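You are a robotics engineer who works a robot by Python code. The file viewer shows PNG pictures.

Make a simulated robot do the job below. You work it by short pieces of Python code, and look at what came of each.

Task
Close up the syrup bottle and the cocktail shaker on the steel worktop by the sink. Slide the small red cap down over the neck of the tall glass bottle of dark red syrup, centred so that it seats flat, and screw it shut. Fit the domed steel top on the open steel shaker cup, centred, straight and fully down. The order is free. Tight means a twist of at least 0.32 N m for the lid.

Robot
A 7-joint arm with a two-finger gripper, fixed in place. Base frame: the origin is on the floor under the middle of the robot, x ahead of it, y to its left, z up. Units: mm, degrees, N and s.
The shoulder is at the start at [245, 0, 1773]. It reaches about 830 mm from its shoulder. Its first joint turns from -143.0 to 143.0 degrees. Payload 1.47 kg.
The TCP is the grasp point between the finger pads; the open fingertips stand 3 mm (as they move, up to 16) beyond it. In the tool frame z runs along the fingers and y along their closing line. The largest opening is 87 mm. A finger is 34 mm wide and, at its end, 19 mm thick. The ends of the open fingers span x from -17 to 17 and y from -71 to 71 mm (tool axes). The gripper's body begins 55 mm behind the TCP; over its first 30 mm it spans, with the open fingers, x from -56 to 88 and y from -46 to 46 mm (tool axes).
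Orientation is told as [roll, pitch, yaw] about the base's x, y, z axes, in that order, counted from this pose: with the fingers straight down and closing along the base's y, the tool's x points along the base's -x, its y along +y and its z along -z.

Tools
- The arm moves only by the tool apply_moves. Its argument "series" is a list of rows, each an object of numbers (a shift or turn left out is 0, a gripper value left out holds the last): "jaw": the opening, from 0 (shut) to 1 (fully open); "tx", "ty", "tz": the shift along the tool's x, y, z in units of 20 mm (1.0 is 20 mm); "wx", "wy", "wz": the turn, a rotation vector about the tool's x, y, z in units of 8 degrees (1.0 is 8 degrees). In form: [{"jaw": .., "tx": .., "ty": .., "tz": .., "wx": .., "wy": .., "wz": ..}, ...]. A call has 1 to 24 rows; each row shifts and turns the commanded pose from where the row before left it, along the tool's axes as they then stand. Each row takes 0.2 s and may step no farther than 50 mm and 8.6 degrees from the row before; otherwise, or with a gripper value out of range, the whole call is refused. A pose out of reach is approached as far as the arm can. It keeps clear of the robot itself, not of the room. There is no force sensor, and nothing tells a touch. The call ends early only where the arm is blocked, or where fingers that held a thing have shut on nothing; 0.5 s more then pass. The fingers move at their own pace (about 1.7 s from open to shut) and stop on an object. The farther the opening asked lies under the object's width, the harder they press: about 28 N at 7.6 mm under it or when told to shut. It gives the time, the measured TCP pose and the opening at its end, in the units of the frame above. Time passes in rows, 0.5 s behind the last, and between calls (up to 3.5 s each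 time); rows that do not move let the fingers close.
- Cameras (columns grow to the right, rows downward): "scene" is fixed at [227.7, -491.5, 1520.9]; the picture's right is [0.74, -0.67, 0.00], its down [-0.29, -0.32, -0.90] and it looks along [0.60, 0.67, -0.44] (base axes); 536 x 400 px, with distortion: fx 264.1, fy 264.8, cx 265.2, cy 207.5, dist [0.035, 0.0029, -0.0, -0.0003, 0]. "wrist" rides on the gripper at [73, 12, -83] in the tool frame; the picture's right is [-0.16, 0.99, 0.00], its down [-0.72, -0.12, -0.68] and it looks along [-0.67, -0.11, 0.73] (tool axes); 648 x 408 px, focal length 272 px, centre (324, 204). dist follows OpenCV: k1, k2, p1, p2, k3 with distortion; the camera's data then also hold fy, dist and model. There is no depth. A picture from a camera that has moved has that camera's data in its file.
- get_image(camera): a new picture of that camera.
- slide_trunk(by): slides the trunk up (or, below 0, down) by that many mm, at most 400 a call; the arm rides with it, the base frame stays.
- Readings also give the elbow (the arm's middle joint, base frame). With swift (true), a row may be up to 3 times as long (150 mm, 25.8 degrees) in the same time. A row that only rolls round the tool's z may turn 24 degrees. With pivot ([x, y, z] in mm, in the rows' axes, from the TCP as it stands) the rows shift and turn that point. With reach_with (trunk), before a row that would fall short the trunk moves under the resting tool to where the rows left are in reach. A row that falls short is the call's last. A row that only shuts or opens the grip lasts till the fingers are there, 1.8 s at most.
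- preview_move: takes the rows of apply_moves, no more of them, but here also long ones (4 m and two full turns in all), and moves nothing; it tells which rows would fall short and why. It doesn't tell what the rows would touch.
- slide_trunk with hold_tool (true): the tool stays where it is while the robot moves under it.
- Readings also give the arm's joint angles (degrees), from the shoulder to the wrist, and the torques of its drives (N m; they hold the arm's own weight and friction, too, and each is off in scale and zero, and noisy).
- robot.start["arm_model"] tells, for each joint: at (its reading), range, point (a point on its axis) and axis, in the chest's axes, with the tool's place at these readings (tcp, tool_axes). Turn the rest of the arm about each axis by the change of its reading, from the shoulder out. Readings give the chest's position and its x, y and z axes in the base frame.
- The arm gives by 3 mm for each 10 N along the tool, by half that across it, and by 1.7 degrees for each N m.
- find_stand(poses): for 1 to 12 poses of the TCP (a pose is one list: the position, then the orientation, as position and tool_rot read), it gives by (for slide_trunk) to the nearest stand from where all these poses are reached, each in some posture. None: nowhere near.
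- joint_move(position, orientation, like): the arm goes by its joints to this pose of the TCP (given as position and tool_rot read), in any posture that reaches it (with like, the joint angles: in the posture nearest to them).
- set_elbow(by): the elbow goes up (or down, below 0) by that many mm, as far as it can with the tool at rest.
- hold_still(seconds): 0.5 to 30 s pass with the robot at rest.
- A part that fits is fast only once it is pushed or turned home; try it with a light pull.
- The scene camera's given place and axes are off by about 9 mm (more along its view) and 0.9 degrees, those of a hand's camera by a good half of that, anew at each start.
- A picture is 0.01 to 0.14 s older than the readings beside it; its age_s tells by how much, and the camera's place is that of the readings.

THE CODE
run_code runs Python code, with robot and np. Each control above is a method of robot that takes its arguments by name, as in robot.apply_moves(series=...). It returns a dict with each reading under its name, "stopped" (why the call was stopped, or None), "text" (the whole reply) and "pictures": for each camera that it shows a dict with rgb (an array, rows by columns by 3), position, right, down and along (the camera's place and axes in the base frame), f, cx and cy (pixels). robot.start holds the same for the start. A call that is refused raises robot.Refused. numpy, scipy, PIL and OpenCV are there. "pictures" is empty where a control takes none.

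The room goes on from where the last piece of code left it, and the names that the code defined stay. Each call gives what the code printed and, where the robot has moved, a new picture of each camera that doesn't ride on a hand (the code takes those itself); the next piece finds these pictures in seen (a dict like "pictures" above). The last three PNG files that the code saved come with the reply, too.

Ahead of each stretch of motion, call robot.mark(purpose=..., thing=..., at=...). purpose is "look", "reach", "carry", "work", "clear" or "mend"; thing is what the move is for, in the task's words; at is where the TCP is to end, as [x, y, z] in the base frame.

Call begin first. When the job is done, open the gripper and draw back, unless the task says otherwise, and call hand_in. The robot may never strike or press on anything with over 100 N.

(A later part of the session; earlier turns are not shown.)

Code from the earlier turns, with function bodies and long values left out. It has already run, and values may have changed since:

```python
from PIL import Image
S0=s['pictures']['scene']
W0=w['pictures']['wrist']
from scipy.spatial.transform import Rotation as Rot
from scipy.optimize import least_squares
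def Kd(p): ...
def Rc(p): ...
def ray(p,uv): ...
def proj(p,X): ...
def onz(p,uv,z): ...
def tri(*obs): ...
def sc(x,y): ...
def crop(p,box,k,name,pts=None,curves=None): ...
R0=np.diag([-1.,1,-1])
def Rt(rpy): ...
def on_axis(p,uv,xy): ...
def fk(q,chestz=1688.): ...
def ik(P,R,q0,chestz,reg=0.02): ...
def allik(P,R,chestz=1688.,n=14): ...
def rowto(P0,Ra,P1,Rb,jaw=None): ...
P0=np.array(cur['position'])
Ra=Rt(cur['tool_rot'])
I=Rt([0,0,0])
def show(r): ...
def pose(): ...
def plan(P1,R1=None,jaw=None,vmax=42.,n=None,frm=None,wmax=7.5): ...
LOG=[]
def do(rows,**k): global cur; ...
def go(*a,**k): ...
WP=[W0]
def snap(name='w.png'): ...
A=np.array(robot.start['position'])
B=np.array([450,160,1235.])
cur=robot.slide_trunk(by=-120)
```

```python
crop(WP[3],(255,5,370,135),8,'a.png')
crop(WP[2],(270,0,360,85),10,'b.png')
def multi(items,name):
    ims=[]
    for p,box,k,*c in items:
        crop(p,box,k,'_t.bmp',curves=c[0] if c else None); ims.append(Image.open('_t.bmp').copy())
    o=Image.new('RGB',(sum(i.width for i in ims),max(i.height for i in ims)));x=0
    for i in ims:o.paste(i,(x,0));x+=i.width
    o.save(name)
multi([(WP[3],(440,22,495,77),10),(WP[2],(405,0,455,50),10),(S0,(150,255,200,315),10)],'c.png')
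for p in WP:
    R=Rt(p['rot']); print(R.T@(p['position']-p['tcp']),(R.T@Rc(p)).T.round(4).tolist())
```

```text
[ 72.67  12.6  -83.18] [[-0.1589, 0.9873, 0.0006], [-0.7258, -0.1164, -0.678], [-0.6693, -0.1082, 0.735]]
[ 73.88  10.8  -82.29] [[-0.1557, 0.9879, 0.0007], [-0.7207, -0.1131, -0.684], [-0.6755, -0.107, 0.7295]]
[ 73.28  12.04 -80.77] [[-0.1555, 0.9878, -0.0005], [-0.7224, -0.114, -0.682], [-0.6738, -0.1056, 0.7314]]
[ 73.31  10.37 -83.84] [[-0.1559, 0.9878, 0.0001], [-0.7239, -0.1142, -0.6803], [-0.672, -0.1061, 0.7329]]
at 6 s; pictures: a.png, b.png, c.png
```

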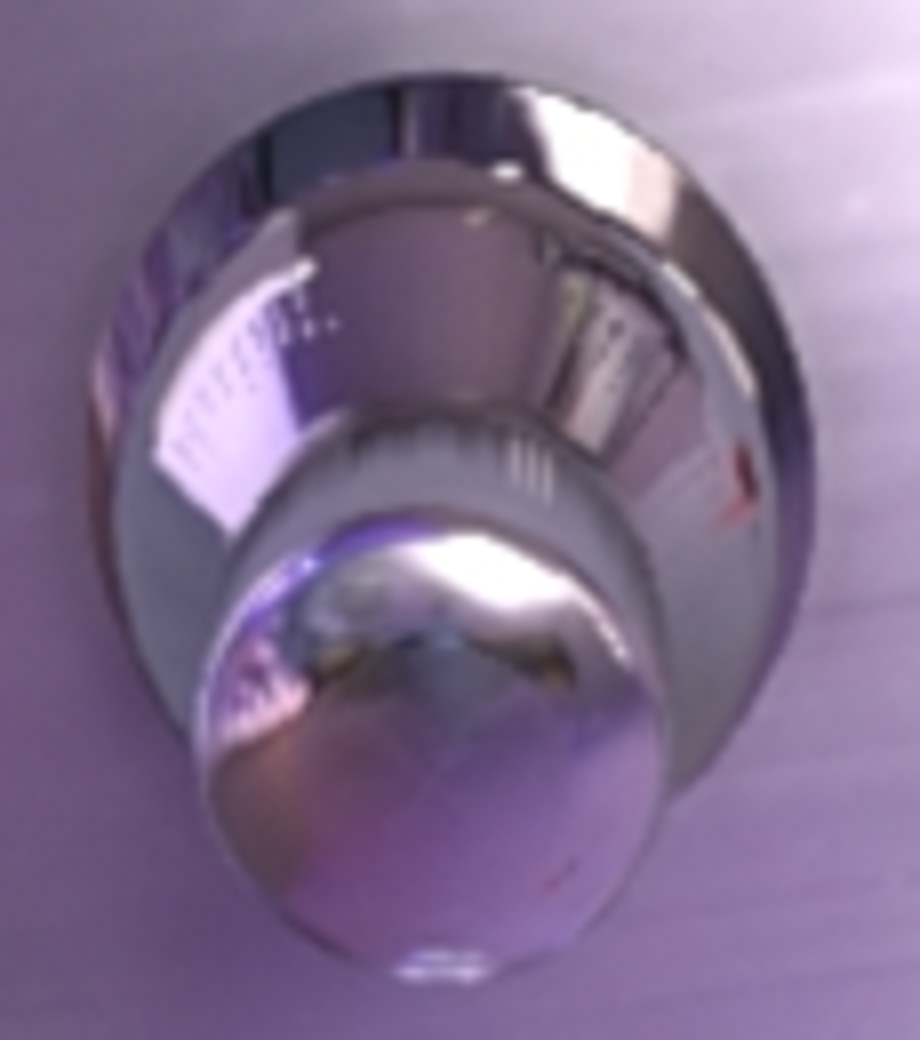

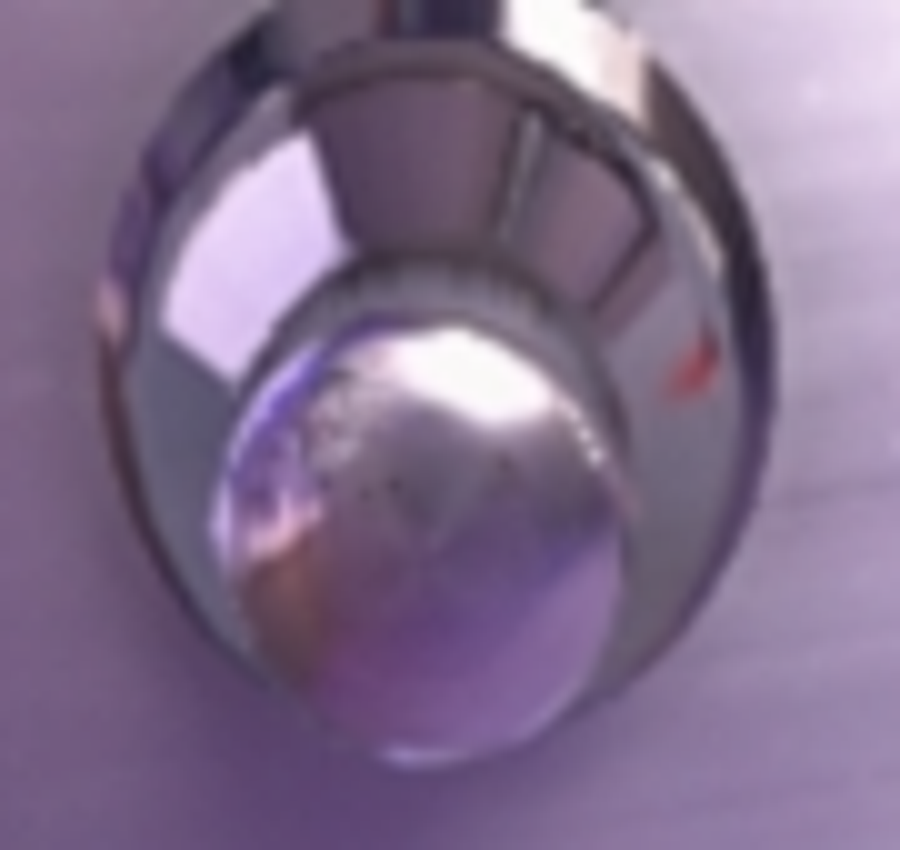

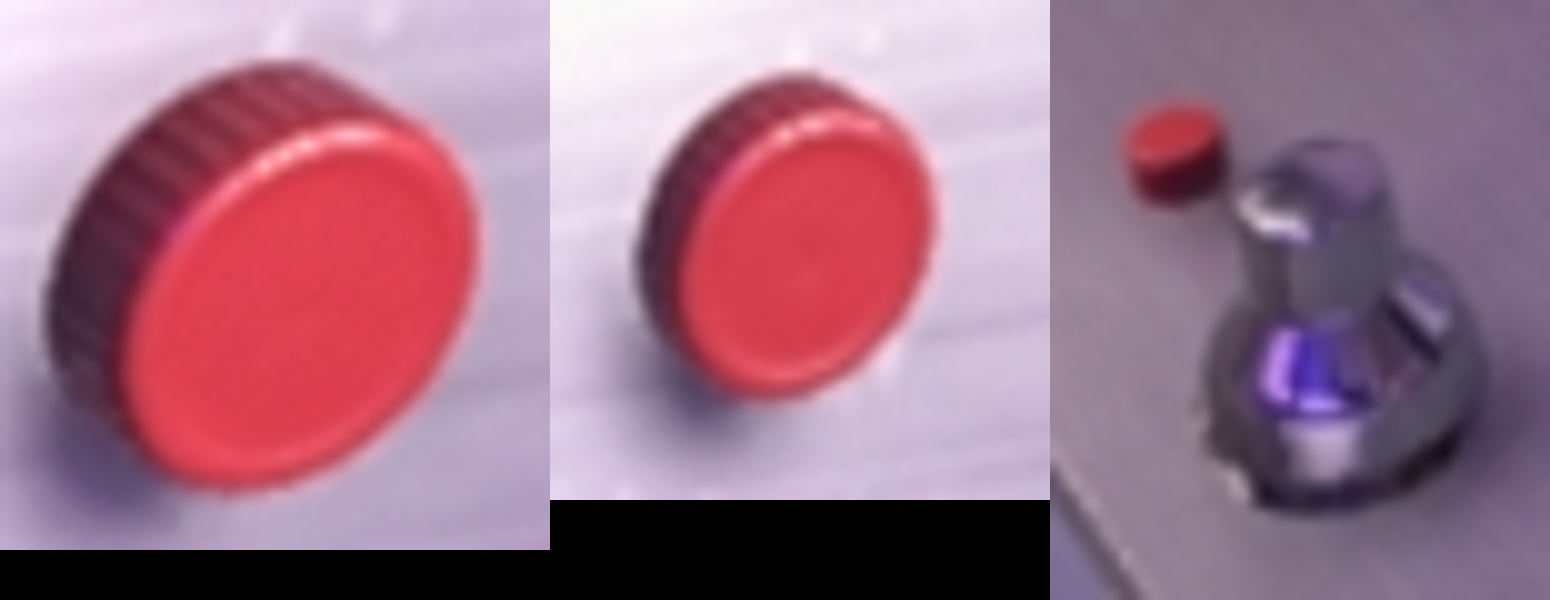

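```python
def cp(box0,k,pts): return [(box0[0]+x/k-.5,box0[1]+y/k-.5) for x,y in pts]
# observations: (picture index or 's', circle name, points)
OB=[]
OB+=[(1,'cuprim',cp((295,70),10,[(450,387),(565,408),(250,447),(330,405),(113,685),(757,680),(320,955),(392,966),(480,965),(600,922),(140,790),(715,805),(700,520),(160,540)]))]
OB+=[(2,'cuprim',cp((195,122),10,[(220,563),(268,553),(398,553),(470,573),(538,598),(590,625),(715,880),(720,815),(550,1003),(395,1001),(340,993),(90,730),(175,587),(150,870),(650,960)]))]
OB+=[(0,'cuprim',cp((420,0),6,[(457,3),(358,95),(325,148),(285,290),(355,410),(425,427),(475,420),(620,338),(700,225),(738,90),(715,5)]))]
OB+=[('s','cuprim',[sc(*a) for a in [(588,598),(756,590),(675,543),(650,647),(680,648),(730,628),(620,555)]])]
OB+=[(1,'cupbase',cp((295,70),10,[(400,77),(310,103),(250,158),(490,103),(545,160)]))]
OB+=[(2,'cupbase',cp((195,122),10,[(570,80),(500,94),(640,92),(720,145),(770,215)]))]
OB+=[('s','cupbase',[sc(*a) for a in [(678,858),(635,846),(720,845)]])]
OB+=[(3,'domebase',cp((255,5),8,[(450,70),(340,88),(240,140),(150,240),(100,350),(560,88),(660,142),(750,245),(805,380)]))]
OB+=[(2,'domebase',cp((270,0),10,[(270,10),(170,105),(115,220),(620,18),(700,105),(760,240)]))]
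OB+=[('s','domebase',cp((150,255),10,[(270,517),(200,502),(350,493),(410,440)]))]
OB+=[(3,'domesh',cp((255,5),8,[(440,158),(330,180),(220,255),(140,390),(112,510),(560,190),(670,265),(755,390),(778,500)]))]
OB+=[(2,'domesh',cp((270,0),10,[(430,38),(310,68),(200,170),(135,330),(560,70),(670,165),(740,330)]))]
OB+=[(3,'knobbase',cp((255,5),8,[(430,405),(330,435),(250,510),(540,430),(620,505)]))]
OB+=[(2,'knobbase',cp((270,0),10,[(420,252),(330,277),(255,350),(520,278),(590,345)]))]
OB+=[(3,'knobtop',cp((255,5),8,[(430,508),(300,550),(215,660),(196,750),(235,870),(330,955),(440,982),(560,945),(640,850),(668,740),(630,620),(550,540)]))]
OB+=[(2,'knobtop',cp((270,0),10,[(420,312),(300,355),(230,450),(212,530),(245,650),(420,766),(550,715),(615,610),(625,530),(590,415),(520,340)]))]
OB+=[(3,'captop',cp((440,22),10,[(370,108),(270,140),(170,230),(122,350),(145,450),(230,495),(340,460),(440,360),(481,250),(455,155)]))]
OB+=[(2,'captop',cp((405,0),10,[(290,105),(210,135),(150,205),(127,290),(155,375),(215,402),(300,370),(365,290),(388,210),(360,135)]))]
OB+=[('s','captop',cp((150,255),10,[(135,103),(85,125),(74,150),(110,168),(160,148),(176,120)]))]
OB+=[(3,'capbase',cp((440,22),10,[(270,60),(190,90),(110,165),(55,260),(46,330)]))]
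OB+=[(2,'capbase',cp((405,0),10,[(245,72),(175,102),(115,170),(88,255)]))]
OB+=[('s','capbase',cp((150,255),10,[(118,207),(160,192),(88,195)]))]
# points
PT={'corner_far':[(0,(363.3,205.5)),(1,(289.5,250.5)),(2,(243,279))],
    'corner_near':[(2,(61,11.3)),('s',(212.5,393.5))],
    'sponge1':[(1,(596,78.3)),(2,(498,133.6)),(3,(543.5,182.3))],
    'sinkc':[(1,(582.5,213.5)),(3,(548.5,291.5))]}
PAR=dict(zt=905,cupx=595,cupy=16,cupz=1055,cupr=44,cuprb=30,domex=450,domey=160,domer=44,domesz=925,domesr=42,kbz=955,kr=22,ktz=990,capx=459,capy=310,capr=17,capz=920)
CIR=dict(cuprim=('cupx','cupy','cupz','cupr'),cupbase=('cupx','cupy','zt','cuprb'),domebase=('domex','domey','zt','domer'),domesh=('domex','domey','domesz','domesr'),
 knobbase=('domex','domey','kbz','kr'),knobtop=('domex','domey','ktz','kr'),captop=('capx','capy','capz','capr'),capbase=('capx','capy','zt','capr'))
def adj(p,d):
    q=dict(p);R=Rc(p);q['position']=np.array(p['position'])+R@d[:3];R=R@Rot.from_rotvec(np.radians(d[3:6])).as_matrix()
    q['right'],q['down'],q['along']=R.T;return q
TH=np.linspace(0,2*np.pi,181)
def circ(x,y,z,r,th=TH): return np.c_[x+r*np.cos(th),y+r*np.sin(th),np.full(len(th),z)]
def cdist(uv,pts):
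    pts=np.array(pts);a=uv[:-1];b=uv[1:];d=b-a
    t=np.clip(((pts[:,None]-a)*d).sum(2)/(d*d).sum(1),0,1);e=pts[:,None]-(a+t[...,None]*d);n=np.linalg.norm(e,axis=2);i=n.argmin(1);j=np.arange(len(pts))
    return n[j,i]*np.sign(d[i,0]*e[j,i,1]-d[i,1]*e[j,i,0])
EXTRA=[]
def BA(verbose=True):
    global DW,DS,PAR,DP
    keys=list(PAR);pk=list(PT);used=sorted({o[0] for o in OB if o[0]!='s'}|{i for v in PT.values() for i,_ in v if i!='s'})
    X0=[tri(*[(S0 if i=='s' else WP[i],uv) for i,uv in PT[k]])[0] for k in pk]
    x0=np.r_[np.zeros(12),[PAR[k] for k in keys],np.ravel(X0),np.zeros(6*len(used))]
    def f(x,rep=False):
        P=dict(zip(keys,x[12:]));n=12+len(keys);X=x[n:n+3*len(pk)].reshape(-1,3);D=x[n+3*len(pk):].reshape(-1,6)
        cams={i:adj(WP[i],x[:6]+D[j]) for j,i in enumerate(used)};cams['s']=adj(S0,x[6:12])
        r=[x[:3]/3,x[3:6]/.35,x[6:9]/[5,5,9],x[9:12]/.6,(D/[.3,.3,.3,.05,.05,.05]).ravel()]
        for i,c,pts in OB:
            e=cdist(proj(cams[i],circ(*[P[k] for k in CIR[c]])),pts);r.append(e/.6)
            if rep:print(i,c,round(float(e.mean()),2),round(float(e.std()),2),end=' | ')
        for k,Xk in zip(pk,X):
            for i,uv in PT[k]:
                e=proj(cams[i],Xk)[0]-uv;r.append(e/.8)
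                if rep:print(k,i,e,end=' | ')
        for g in EXTRA:
            e=g(x[:6],P);r.append(e)
            if rep:print('\nextra',e)
        return np.concatenate(r)
    s=least_squares(f,x0,loss='soft_l1',x_scale='jac');x=s.x;sd=np.sqrt(np.diag(np.linalg.pinv(s.jac.T@s.jac)))
    DW,DS=x[:6],x[6:12];PAR=dict(zip(keys,x[12:]))
    if verbose:f(x,True)
    print('\nDW',DW,sd[:6],'\nDS',DS,sd[6:12]);print({k:(round(float(PAR[k]),1),round(float(sd[12+j]),1)) for j,k in enumerate(keys)})
BA()
crop(WP[3],(85,180,245,390),5,'a.png');crop(WP[3],(345,140,545,380),5,'b.png')
```

```text
1 cuprim -0.16 0.36 | 2 cuprim 0.07 0.25 | 0 cuprim 0.1 0.28 | s cuprim -0.07 0.26 | 1 cupbase -0.35 0.58 | 2 cupbase 0.18 0.3 | s cupbase 0.14 0.06 | 3 domebase 0.08 0.45 | 2 domebase 0.07 0.27 | s domebase -0.55 0.61 | 3 domesh 0.07 0.48 | 2 domesh -0.06 0.32 | 3 knobbase 0.23 0.4 | 2 knobbase 0.1 0.44 | 3 knobtop 0.02 0.48 | 2 knobtop -0.23 0.34 | 3 captop -0.08 0.28 | 2 captop -0.13 0.34 | s captop 0.35 0.21 | 3 capbase 0.29 0.44 | 2 capbase -0.03 0.3 | s capbase 0.06 0.11 | corner_far 0 [0.12 0.49] | corner_far 1 [0.57 0.22] | corner_far 2 [-0.89 -1.13] | corner_near 2 [ 0.   -0.02] | corner_near s [ 0.04 -0.02] | sponge1 1 [0.13 0.1 ] | sponge1 2 [-0.21  0.13] | sponge1 3 [ 0.05 -0.18] | sinkc 1 [-0.59 -0.2 ] | sinkc 3 [0.5  0.18] | 
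DW [ 0.42  0.46 -0.71  0.01  0.27 -0.07] [2.87 2.86 2.95 0.19 0.17 0.1 ] 
DS [ 0.95  2.22  0.51  0.07  0.26 -0.1 ] [3.91 4.38 5.38 0.33 0.26 0.3 ]
{'zt': (912.0, 3.6), 'cupx': (599.9, 3.1), 'cupy': (18.6, 3.0), 'cupz': (1050.5, 3.0), 'cupr': (41.3, 0.2), 'cuprb': (31.3, 0.9), 'domex': (455.1, 3.2), 'domey': (148.0, 2.9), 'domer': (43.7, 0.5), 'domesz': (932.9, 4.5), 'domesr': (38.2, 0.4), 'kbz': (960.8, 3.9), 'kr': (22.4, 0.3), 'ktz': (994.4, 3.6), 'capx': (460.5, 3.2), 'capy': (291.0, 3.0), 'capr': (15.3, 0.2), 'capz': (930.7, 3.6)}
at 6 s; pictures: a.png, b.png
```

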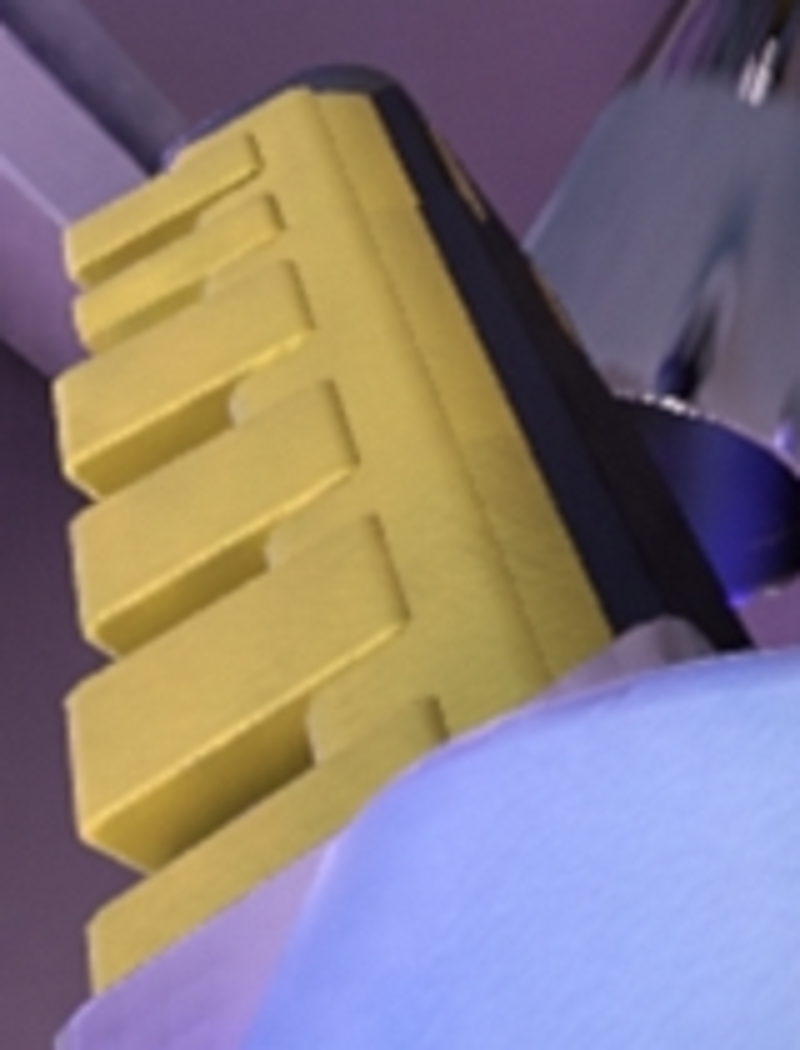

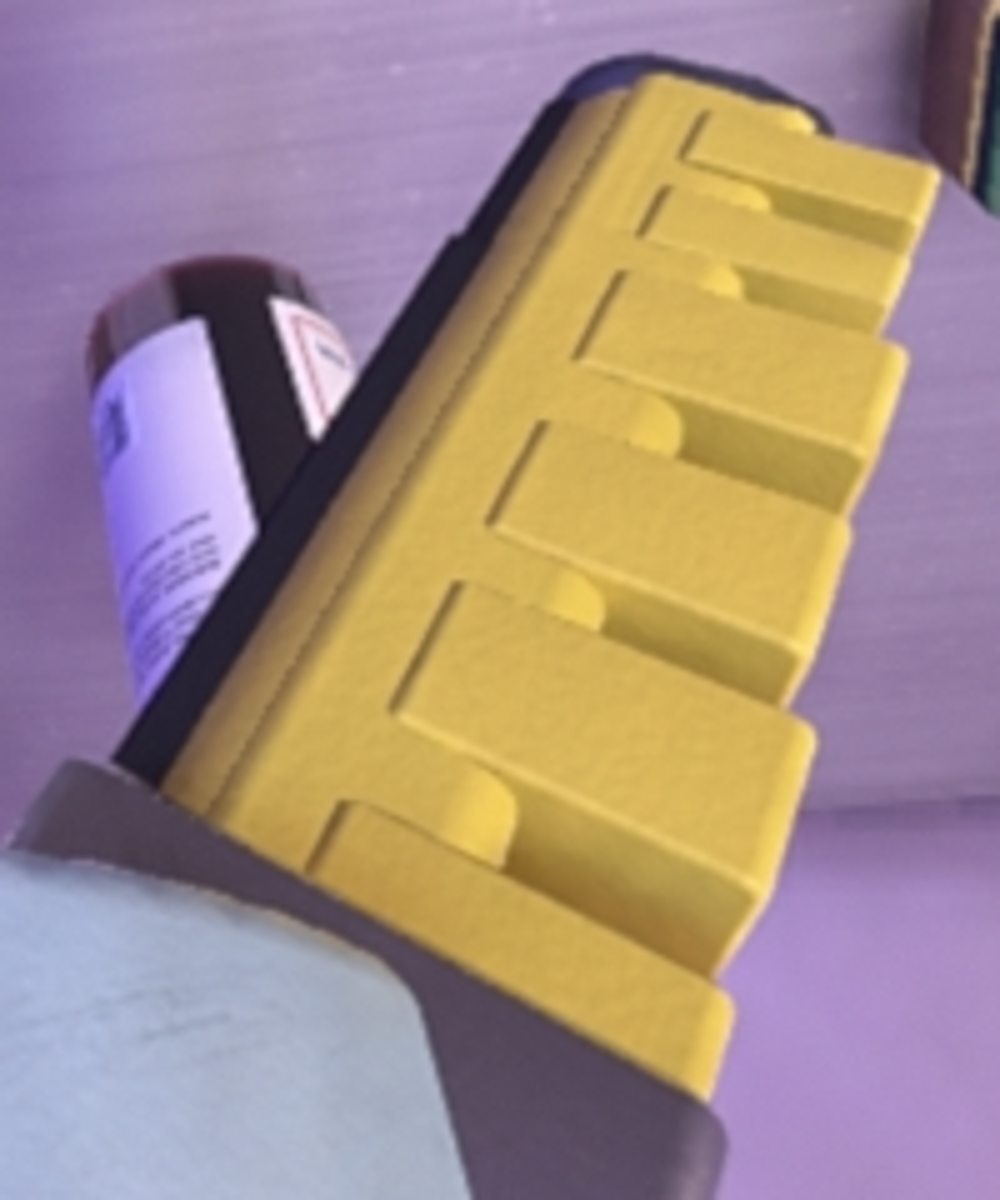

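```python
Rct=np.mean([Rt(p['rot']).T@Rc(p) for p in WP],0);U,_,V=np.linalg.svd(Rct);Rct=U@V
print(Rct.T.round(4).tolist())
CT=dict(position=np.array([73.,11.8,-83.]),right=Rct[:,0],down=Rct[:,1],along=Rct[:,2],f=272.4,cx=324.,cy=204.)
FL=cp((85,180),5,[(250,133),(260,168),(272,195),(282,230),(293,260),(311,330),(333,381),(355,462),(376,516),(406,618),(435,698),(63,230),(53,382),(66,702),(86,838),(86,922),(305,88),(335,65)])
FR=cp((345,140),5,[(703,112),(683,155),(663,187),(641,233),(621,271),(577,357),(543,422),(490,521),(458,583),(394,711),(343,802),(940,168),(908,349),(816,730),(760,888),(733,1000),(655,73),(640,54)])
def symtri(c,l,r):
    s=least_squares(lambda X:np.r_[proj(c,X*[1,-1,1])[0]-l,proj(c,X)[0]-r],[17,50,-20.]);return s.x,s.fun
def onx(c,uv,x):
    o,v=ray(c,uv);return o+v*(x-o[0])/v[0]
c=adj(CT,np.r_[0,0,0,DW[3:]])
for l,r in zip(FL,FR): print(*symtri(c,l,r),onx(c,l,17),onx(c,r,17))
```

```text
[[-0.1565, 0.9877, 0.0002], [-0.7232, -0.1144, -0.6811], [-0.6727, -0.1067, 0.7322]]
[ 34.81  41.05 -34.17] [-0.07 -0.6   0.06  0.53] [ 17.   -65.47 -11.75] [ 17.    54.78 -11.13]
[ 34.65  39.24 -36.71] [-0.08 -0.68  0.07  0.6 ] [ 17.   -62.48 -15.78] [ 17.    51.96 -15.12]
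[ 34.48  37.78 -38.47] [-0.11 -0.95  0.1   0.83] [ 17.   -59.97 -18.76] [ 17.    49.69 -17.88]
[ 34.45  35.94 -40.99] [-0.08 -0.72  0.07  0.63] [ 17.   -57.33 -22.34] [ 17.    46.95 -21.71]
[ 34.31  34.49 -42.89] [-0.08 -0.69  0.07  0.61] [ 17.   -55.02 -25.25] [ 17.    44.72 -24.69]
[ 34.48  31.24 -47.33] [-0.07 -0.7   0.07  0.62] [ 17.   -50.6  -31.43] [ 17.    40.13 -30.92]
[ 34.05  29.24 -49.87] [-0.06 -0.55  0.05  0.49] [ 17.   -47.09 -35.57] [ 17.    36.93 -35.2 ]
[ 34.31  26.04 -54.15] [-0.05 -0.48  0.04  0.43] [ 17.   -42.88 -41.4 ] [ 17.    32.44 -41.11]
[ 33.93  24.42 -56.28] [-0.07 -0.8   0.07  0.72] [ 17.   -39.98 -44.95] [ 17.    29.93 -44.5 ]
[ 33.99  21.22 -60.61] [-0.01 -0.15  0.01  0.13] [ 17.   -35.58 -50.9 ] [ 17.    25.34 -50.83]
[ 33.83  19.06 -63.37] [-0.04 -0.5   0.03  0.45] [ 17.   -32.26 -55.05] [ 17.    22.19 -54.83]
[ 34.53  47.98 -39.31] [-0.1  -0.84  0.08  0.71] [ 17.   -74.89 -19.84] [ 17.    64.6  -19.09]
[ 34.78  41.76 -48.93] [-0.09 -0.89  0.08  0.75] [ 17.   -66.41 -33.43] [ 17.    55.82 -32.81]
[ 34.2   32.48 -62.57] [-0.1  -1.33  0.09  1.14] [ 17.   -51.84 -53.86] [ 17.    41.74 -53.26]
[ 33.93  29.13 -66.86] [-0.13 -1.96  0.11  1.69] [ 17.   -46.55 -60.3 ] [ 17.    36.76 -59.55]
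[ 34.07  27.25 -69.52] [-0.04 -0.71  0.04  0.61] [ 17.   -44.28 -63.75] [ 17.    34.07 -63.51]
[ 33.89  41.01 -29.74] [-0.09 -0.75  0.08  0.66] [ 17.   -63.53  -7.22] [17.   53.74 -6.38]
[ 32.44  42.07 -26.06] [-0.08 -0.67  0.08  0.59] [ 17.   -62.33  -4.81] [17.   53.7  -4.04]
at 6 s; pictures: none, as the robot has not moved
```

```python
def fing(dw,P):
    c=adj(CT,dw);L=np.array([onx(c,l,17) for l in FL[:13]]);R=np.array([onx(c,r,17) for r in FR[:13]])
    return np.r_[(L[:,1]+R[:,1])/2/.4,(L[:,2]-R[:,2])/.6,((R[11,1]-L[11,1])/2-70.5)/2]
EXTRA=[fing];BA(False)
c=adj(CT,DW);print(c['position'],fing(DW,PAR))
def tcp_of(p):
    R=Rc(p)@Rct.T;return np.array(p['position'])-R@CT['position'],R
def rpy(R): return Rot.from_matrix(R@R0).as_euler('xyz',degrees=True)
for p in WP: print(tcp_of(p)[0],rpy(tcp_of(p)[1]),p['tcp'],p['rot'])
```

```text
DW [ 5.17  0.03 -1.08  0.1   0.29  0.07] [0.36 2.26 2.45 0.19 0.14 0.06] 
DS [-1.62  1.47  3.32  0.12  0.22 -0.04] [3.79 4.19 5.19 0.32 0.25 0.3 ]
{'zt': (911.9, 3.6), 'cupx': (599.7, 1.8), 'cupy': (23.8, 0.9), 'cupz': (1050.4, 3.1), 'cupr': (41.3, 0.2), 'cuprb': (31.4, 0.9), 'domex': (455.0, 1.9), 'domey': (153.3, 0.8), 'domer': (43.7, 0.5), 'domesz': (932.7, 4.5), 'domesr': (38.2, 0.4), 'kbz': (960.7, 4.0), 'kr': (22.4, 0.3), 'ktz': (994.5, 3.7), 'capx': (460.7, 1.9), 'capy': (296.5, 1.1), 'capr': (15.3, 0.2), 'capz': (930.7, 3.6)}
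[ 72.9   17.02 -83.81] [-0.44 -0.24  0.08 -0.04  0.08 -0.14  0.24 -0.1   0.39  0.13  0.36 -0.06 -0.42 -0.22 -0.34 -0.75 -0.38 -0.33 -0.32 -0.14 -0.07 -0.38  0.18 -0.11
 -0.35 -0.32 -0.36]
[ 565.35 -197.86 1347.78] [ 0.02 -0.06 -0.14] [ 565.4 -198.5 1347.9] [0.0, -0.3, 0.0]
[ 495.63   15.37 1279.09] [-0.16 -0.12 -0.15] [ 496.2   16.4 1279.5] [-0.1, 0.1, -0.2]
[ 448.54  161.07 1236.36] [ 0.03  0.02 -0.14] [ 448.7  160.7 1238.5] [0.0, 0.1, -0.2]
[ 448.02  159.54 1117.58] [ 0.02  0.25 -0.07] [ 448.4  160.9 1116.8] [0.0, 0.2, -0.1]
at 6 s; pictures: none, as the robot has not moved
```

```python
def here():
    p=robot.get_image(camera='wrist')['pictures']['wrist'];return tcp_of(p)
def pose(): 
    P,R=here(); return P,R
robot.mark(purpose='reach',thing='domed steel top',at=[455,153,985])
go([455,153.3,1030],I,jaw=0.75,n=5); p=snap('w1.png'); print(tcp_of(p)[0],rpy(tcp_of(p)[1]))
S=robot.get_image(camera='scene')['pictures']['scene'];crop(S,(120,190,260,320),7,'s.png')
```

```text
{'clock': 7.5, 'position': [454.9, 154.6, 1027.5], 'tool_rot': [0.3, 0.1, 0.4], 'width': 65.9, 'joint angles': [-65.2, -2.0, 25.6, 22.8, 51.2, -28.2, 65.7], 'joint torques': [0.32, 4.72, 4.19, 2.05, 0.0, 0.03, 0.01], 'chest position': [0.3, -0.0, 1567.9], 'stopped': None}
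pic 4
[ 455.4   153.53 1029.3 ] [0.18 0.05 0.37]
at 7 s; pictures: scene, w1.png, s.png
```

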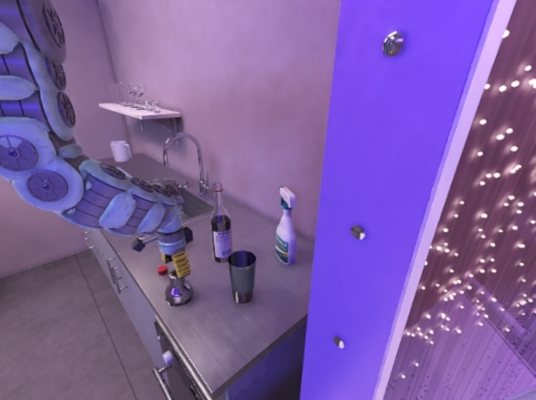

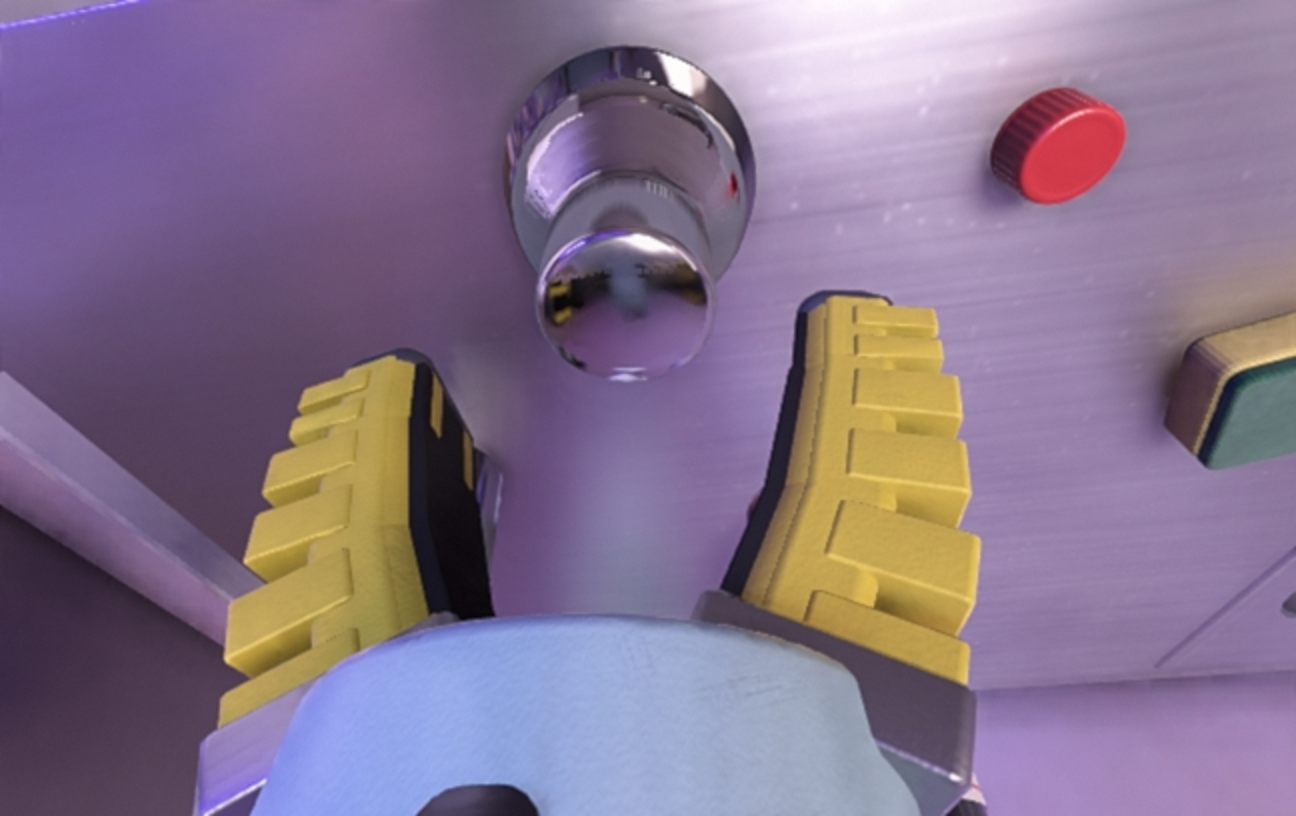

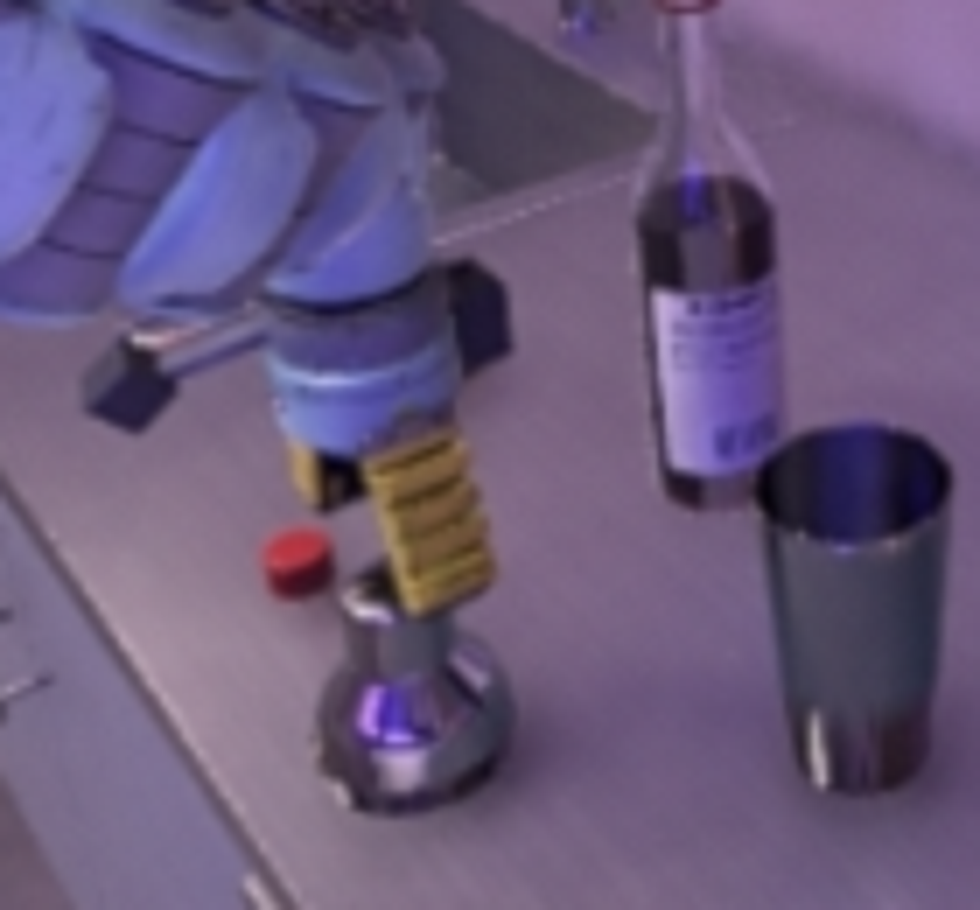

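```python
def cv_(names,col=(0,255,0)): return [(circ(*[PAR[k] for k in CIR[n]],th=TH[::3]),col) for n in names]
crop(adj(WP[4],DW),(240,15,390,200),6,'a.png',curves=cv_(['domebase','domesh','knobbase','knobtop']))
crop(adj(WP[4],DW),(485,35,575,110),10,'b.png',curves=cv_(['captop','capbase']))
c=adj(CT,DW)
for l,r in zip(cp((0,0),2,[(366,370),(363,399),(357,430),(351,484),(346,549),(354,629),(410,350),(416,364),(409,470),(412,530),(430,612)]),cp((0,0),2,[(857,306),(857,335),(856,369),(851,429),(845,501),(815,592),(830,291),(808,315),(797,420),(786,484),(742,596)])): print(onx(c,l,17),onx(c,r,17),symtri(c,l,r)[0])
```

```text
[ 17.   -45.72  -2.68] [17.   45.02 -2.85] [18.03 44.52 -4.27]
[ 17.   -42.75 -11.47] [ 17.    42.77 -10.98] [ 17.26  42.61 -11.53]
[ 17.   -40.51 -19.59] [ 17.    40.32 -19.31] [ 17.48  40.09 -19.99]
[ 17.   -36.47 -31.61] [ 17.    36.29 -31.53] [ 17.34  36.17 -31.88]
[ 17.   -32.24 -43.22] [ 17.    32.44 -43.22] [ 16.67  32.53 -42.98]
[ 17.   -26.33 -54.56] [ 17.    26.35 -54.55] [ 16.97  26.35 -54.53]
[ 17.   -38.48   2.12] [17.   41.87  2.96] [11.34 44.31 11.32]
[ 17.   -35.61  -2.86] [17.   36.54 -3.62] [15.06 37.27 -0.47]
[ 17.   -27.82 -30.05] [ 17.    29.64 -28.68] [ 14.54  30.12 -26.92]
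[ 17.   -23.63 -41.17] [ 17.    26.05 -39.76] [ 13.45  26.55 -37.67]
[ 17.   -17.4  -53.21] [ 17.    18.63 -54.34] [ 14.43  18.74 -52.43]
at 7 s; pictures: a.png, b.png
```

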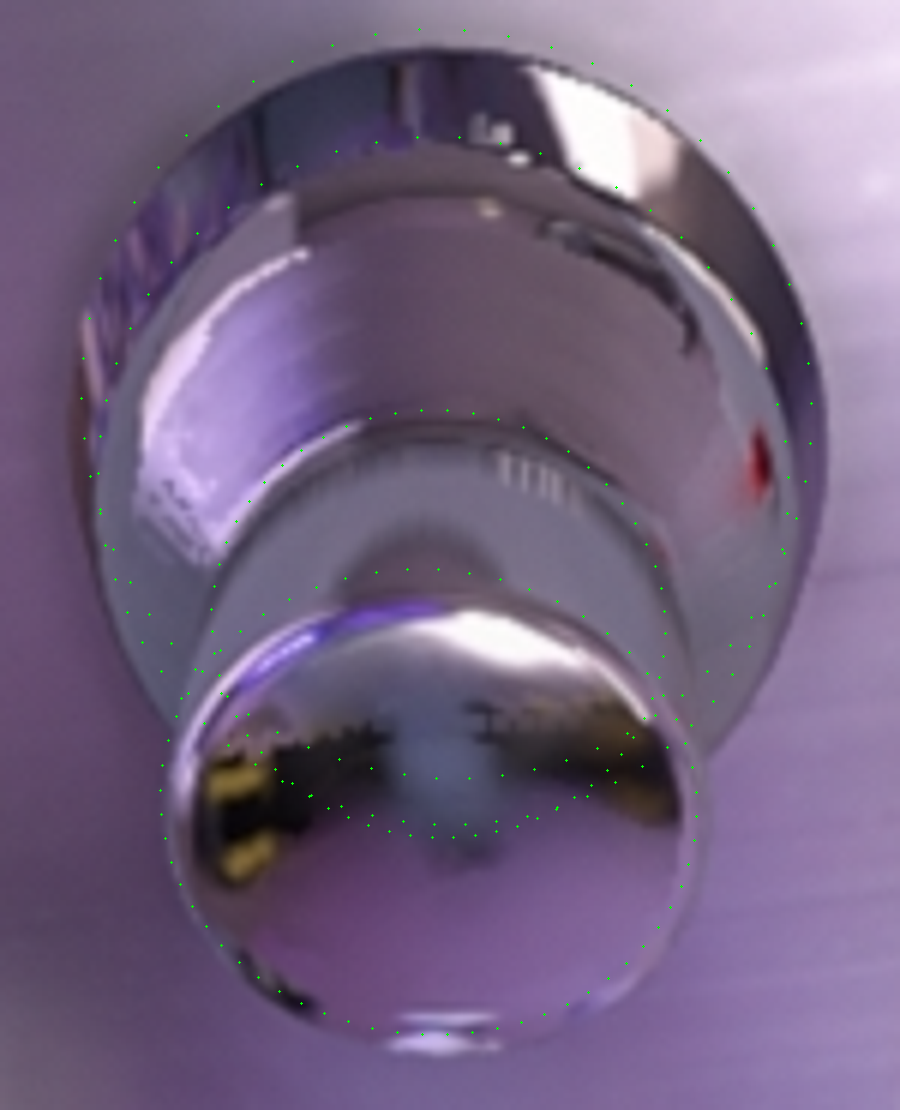

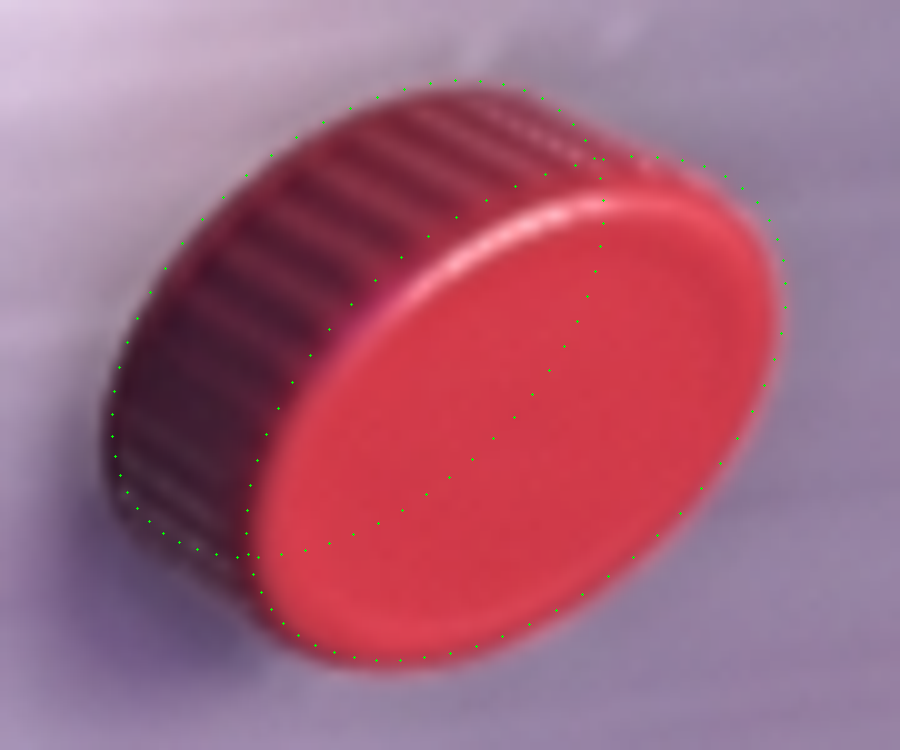

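```python
OB+=[(4,'domebase',cp((240,15),6,[(450,47),(350,60),(260,102),(180,168),(115,255),(540,58),(640,103),(720,175),(785,270)]))]
OB+=[(4,'domeskirt',cp((240,15),6,[(72,460),(85,540),(115,630),(160,715),(825,480),(805,580),(770,670),(720,742)]))]
OB+=[(3,'domeskirt',cp((255,5),8,[(90,510),(108,595),(140,670),(185,740),(812,520),(793,620),(755,705),(690,785)]))]
OB+=[(2,'domeskirt',cp((270,0),10,[(105,420),(135,520),(190,620),(250,680),(772,430),(745,530),(695,620),(620,692)]))]
OB+=[(4,'domesh',cp((240,15),6,[(430,142),(270,190),(170,280),(110,410),(95,500),(530,160),(660,228),(765,360),(795,490)]))]
OB+=[(4,'knobbase',cp((240,15),6,[(440,420),(340,443),(260,510),(215,585),(540,440),(620,495),(665,570)]))]
OB+=[(4,'knobtop',cp((240,15),6,[(430,592),(320,618),(230,680),(172,780),(185,890),(250,985),(340,1040),(440,1055),(560,1030),(660,940),(705,820),(665,715),(560,618)]))]
OB+=[(4,'captop',cp((485,35),10,[(620,175),(500,208),(380,290),(290,400),(245,540),(280,635),(400,675),(550,625),(690,510),(770,380),(780,290),(730,198)]))]
OB+=[(4,'capbase',cp((485,35),10,[(470,86),(380,100),(280,160),(180,255),(120,360),(103,450)]))]
PT['sponge1'].append((4,(606,234)));PT['sinkc'].append((4,(577.5,333.5)))
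PAR.update(skz=922,skr=44,ktr=22,captr=15);CIR.update(domeskirt=('domex','domey','skz','skr'),knobtop=('domex','domey','ktz','ktr'),captop=('capx','capy','capz','captr'))
BA()
crop(adj(WP[4],DW),(240,15,390,200),6,'a.png',curves=cv_(['domebase','domesh','knobbase','knobtop'])+cv_(['domeskirt'],(255,255,0)))
crop(adj(S0,DS),(150,240,270,315),10,'b.png',curves=cv_(['domebase','domesh','knobbase','knobtop','cuprim','cupbase','captop'])+cv_(['domeskirt'],(255,255,0)))
```

```text
1 cuprim -0.18 0.38 | 2 cuprim 0.01 0.27 | 0 cuprim 0.18 0.29 | s cuprim -0.09 0.28 | 1 cupbase -0.33 0.47 | 2 cupbase 0.23 0.25 | s cupbase 0.13 0.08 | 3 domebase 0.33 0.52 | 2 domebase 0.34 0.28 | s domebase -0.34 0.54 | 3 domesh -0.16 0.49 | 2 domesh -0.22 0.33 | 3 knobbase -0.23 0.38 | 2 knobbase -0.34 0.46 | 3 knobtop 0.14 0.45 | 2 knobtop -0.07 0.41 | 3 captop -0.05 0.27 | 2 captop -0.12 0.26 | s captop 0.33 0.14 | 3 capbase -0.27 0.24 | 2 capbase -0.46 0.16 | s capbase 0.01 0.14 | 4 domebase -0.2 0.62 | 4 domeskirt 0.4 0.64 | 3 domeskirt -0.17 0.34 | 2 domeskirt -0.18 0.33 | 4 domesh 0.28 0.49 | 4 knobbase 0.23 0.45 | 4 knobtop -0.13 0.59 | 4 captop 0.05 0.09 | 4 capbase 0.35 0.21 | corner_far 0 [0.11 0.46] | corner_far 1 [0.57 0.26] | corner_far 2 [-0.87 -1.19] | corner_near 2 [-0.    0.08] | corner_near s [-0.14  0.06] | sponge1 1 [ 0.33 -0.32] | sponge1 2 [-0.26  0.17] | sponge1 3 [0.61 0.23] | sponge1 4 [-0.52 -0.09] | sinkc 1 [-1.6  -0.01] | sinkc 3 [-0.17  0.22] | sinkc 4 [ 1.62 -0.19] | 
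extra [-0.26 -0.1   0.19  0.03  0.11 -0.17  0.18 -0.22  0.25 -0.07  0.13  0.14 -0.37 -0.14 -0.25 -0.65 -0.27 -0.21 -0.2  -0.01  0.06 -0.25  0.31  0.01
 -0.22 -0.15 -0.31]

DW [ 4.95 -0.07 -1.23  0.03  0.43  0.1 ] [0.33 2.26 2.47 0.15 0.12 0.06] 
DS [-1.92  0.82  6.52  0.1   0.18 -0.08] [3.81 4.05 5.31 0.32 0.25 0.28]
{'zt': (913.0, 3.3), 'cupx': (599.9, 1.7), 'cupy': (24.6, 0.8), 'cupz': (1051.1, 3.1), 'cupr': (41.3, 0.2), 'cuprb': (31.3, 0.7), 'domex': (455.1, 1.6), 'domey': (154.0, 0.6), 'domer': (43.0, 0.4), 'domesz': (935.2, 3.5), 'domesr': (38.1, 0.3), 'kbz': (963.6, 3.4), 'kr': (22.7, 0.3), 'ktz': (997.1, 3.2), 'capx': (461.5, 1.7), 'capy': (297.4, 0.9), 'capr': (16.4, 0.4), 'capz': (930.2, 3.3), 'skz': (931.3, 3.7), 'skr': (41.6, 0.5), 'ktr': (22.1, 0.2), 'captr': (15.4, 0.1)}
at 7 s; pictures: a.png, b.png
```

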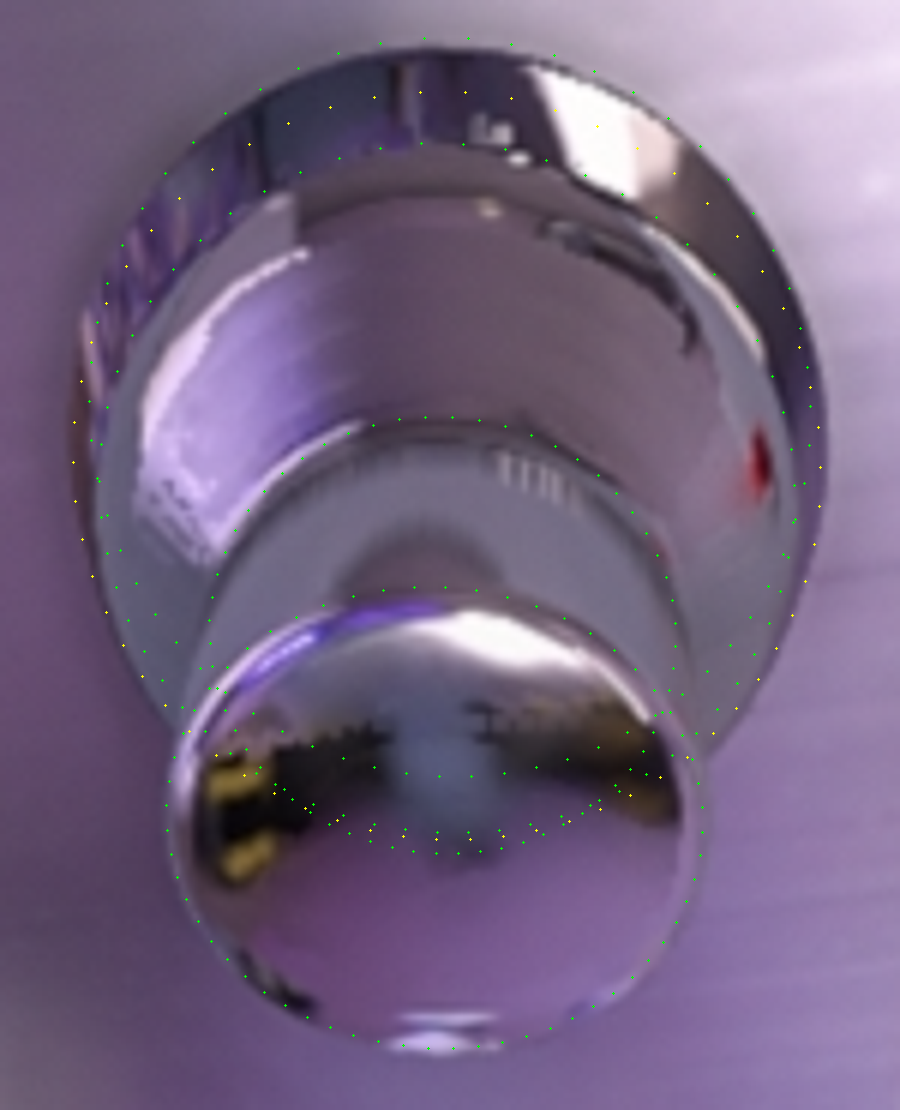

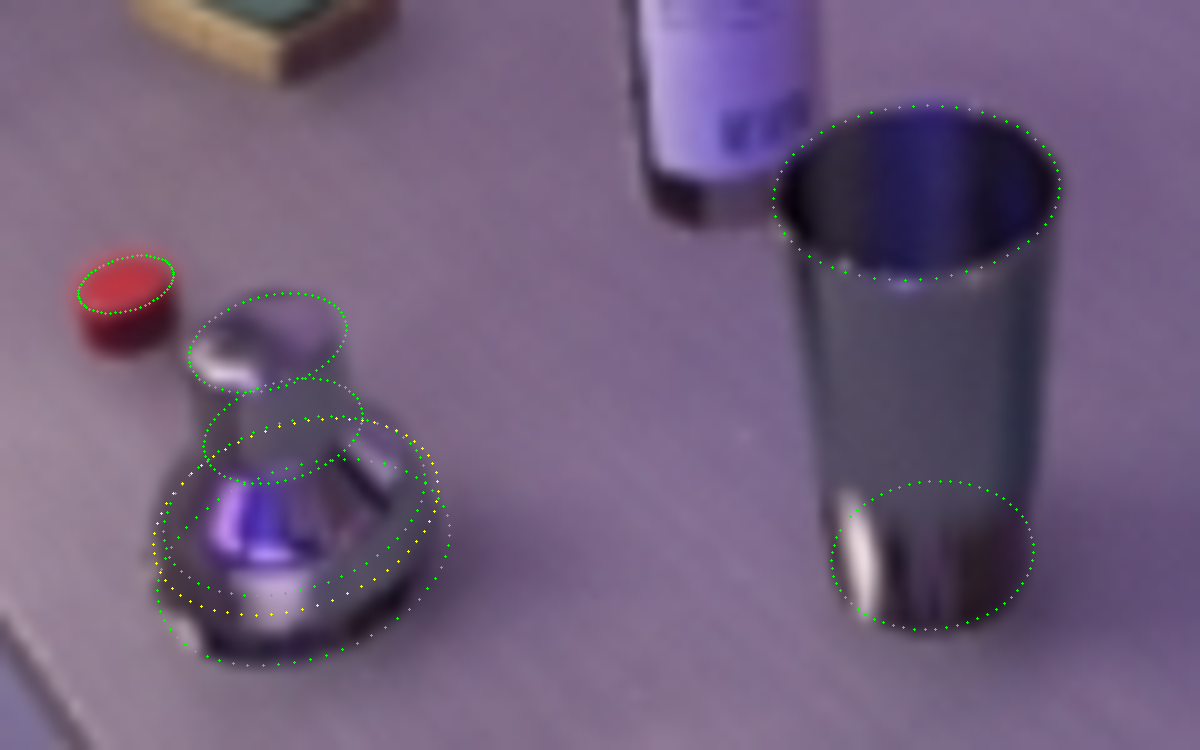

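```python
robot.mark(purpose='reach',thing='domed steel top',at=[455,154,982])
do(plan([455.2,154.0,982],I,n=3)+[dict(jaw=0.0),dict()]); p=snap('w1.png'); print(tcp_of(p)[0],rpy(tcp_of(p)[1]))
crop(adj(p,DW),(190,15,440,320),4,'a.png',curves=cv_(['domebase','domesh','knobbase','knobtop']))
```

```text
{'clock': 9.8, 'position': [455.5, 153.8, 982.0], 'tool_rot': [-0.1, -0.3, -0.2], 'width': 43.6, 'joint angles': [-73.1, -1.1, 21.5, 18.1, 44.8, -24.6, 61.0], 'joint torques': [-0.02, 4.81, 4.71, 1.98, -0.03, -0.02, -0.03], 'chest position': [0.3, -0.0, 1567.9], 'stopped': None}
pic 5
[454.68 153.8  982.22] [-0.07 -0.24 -0.32]
at 10 s; pictures: scene, w1.png, a.png
```

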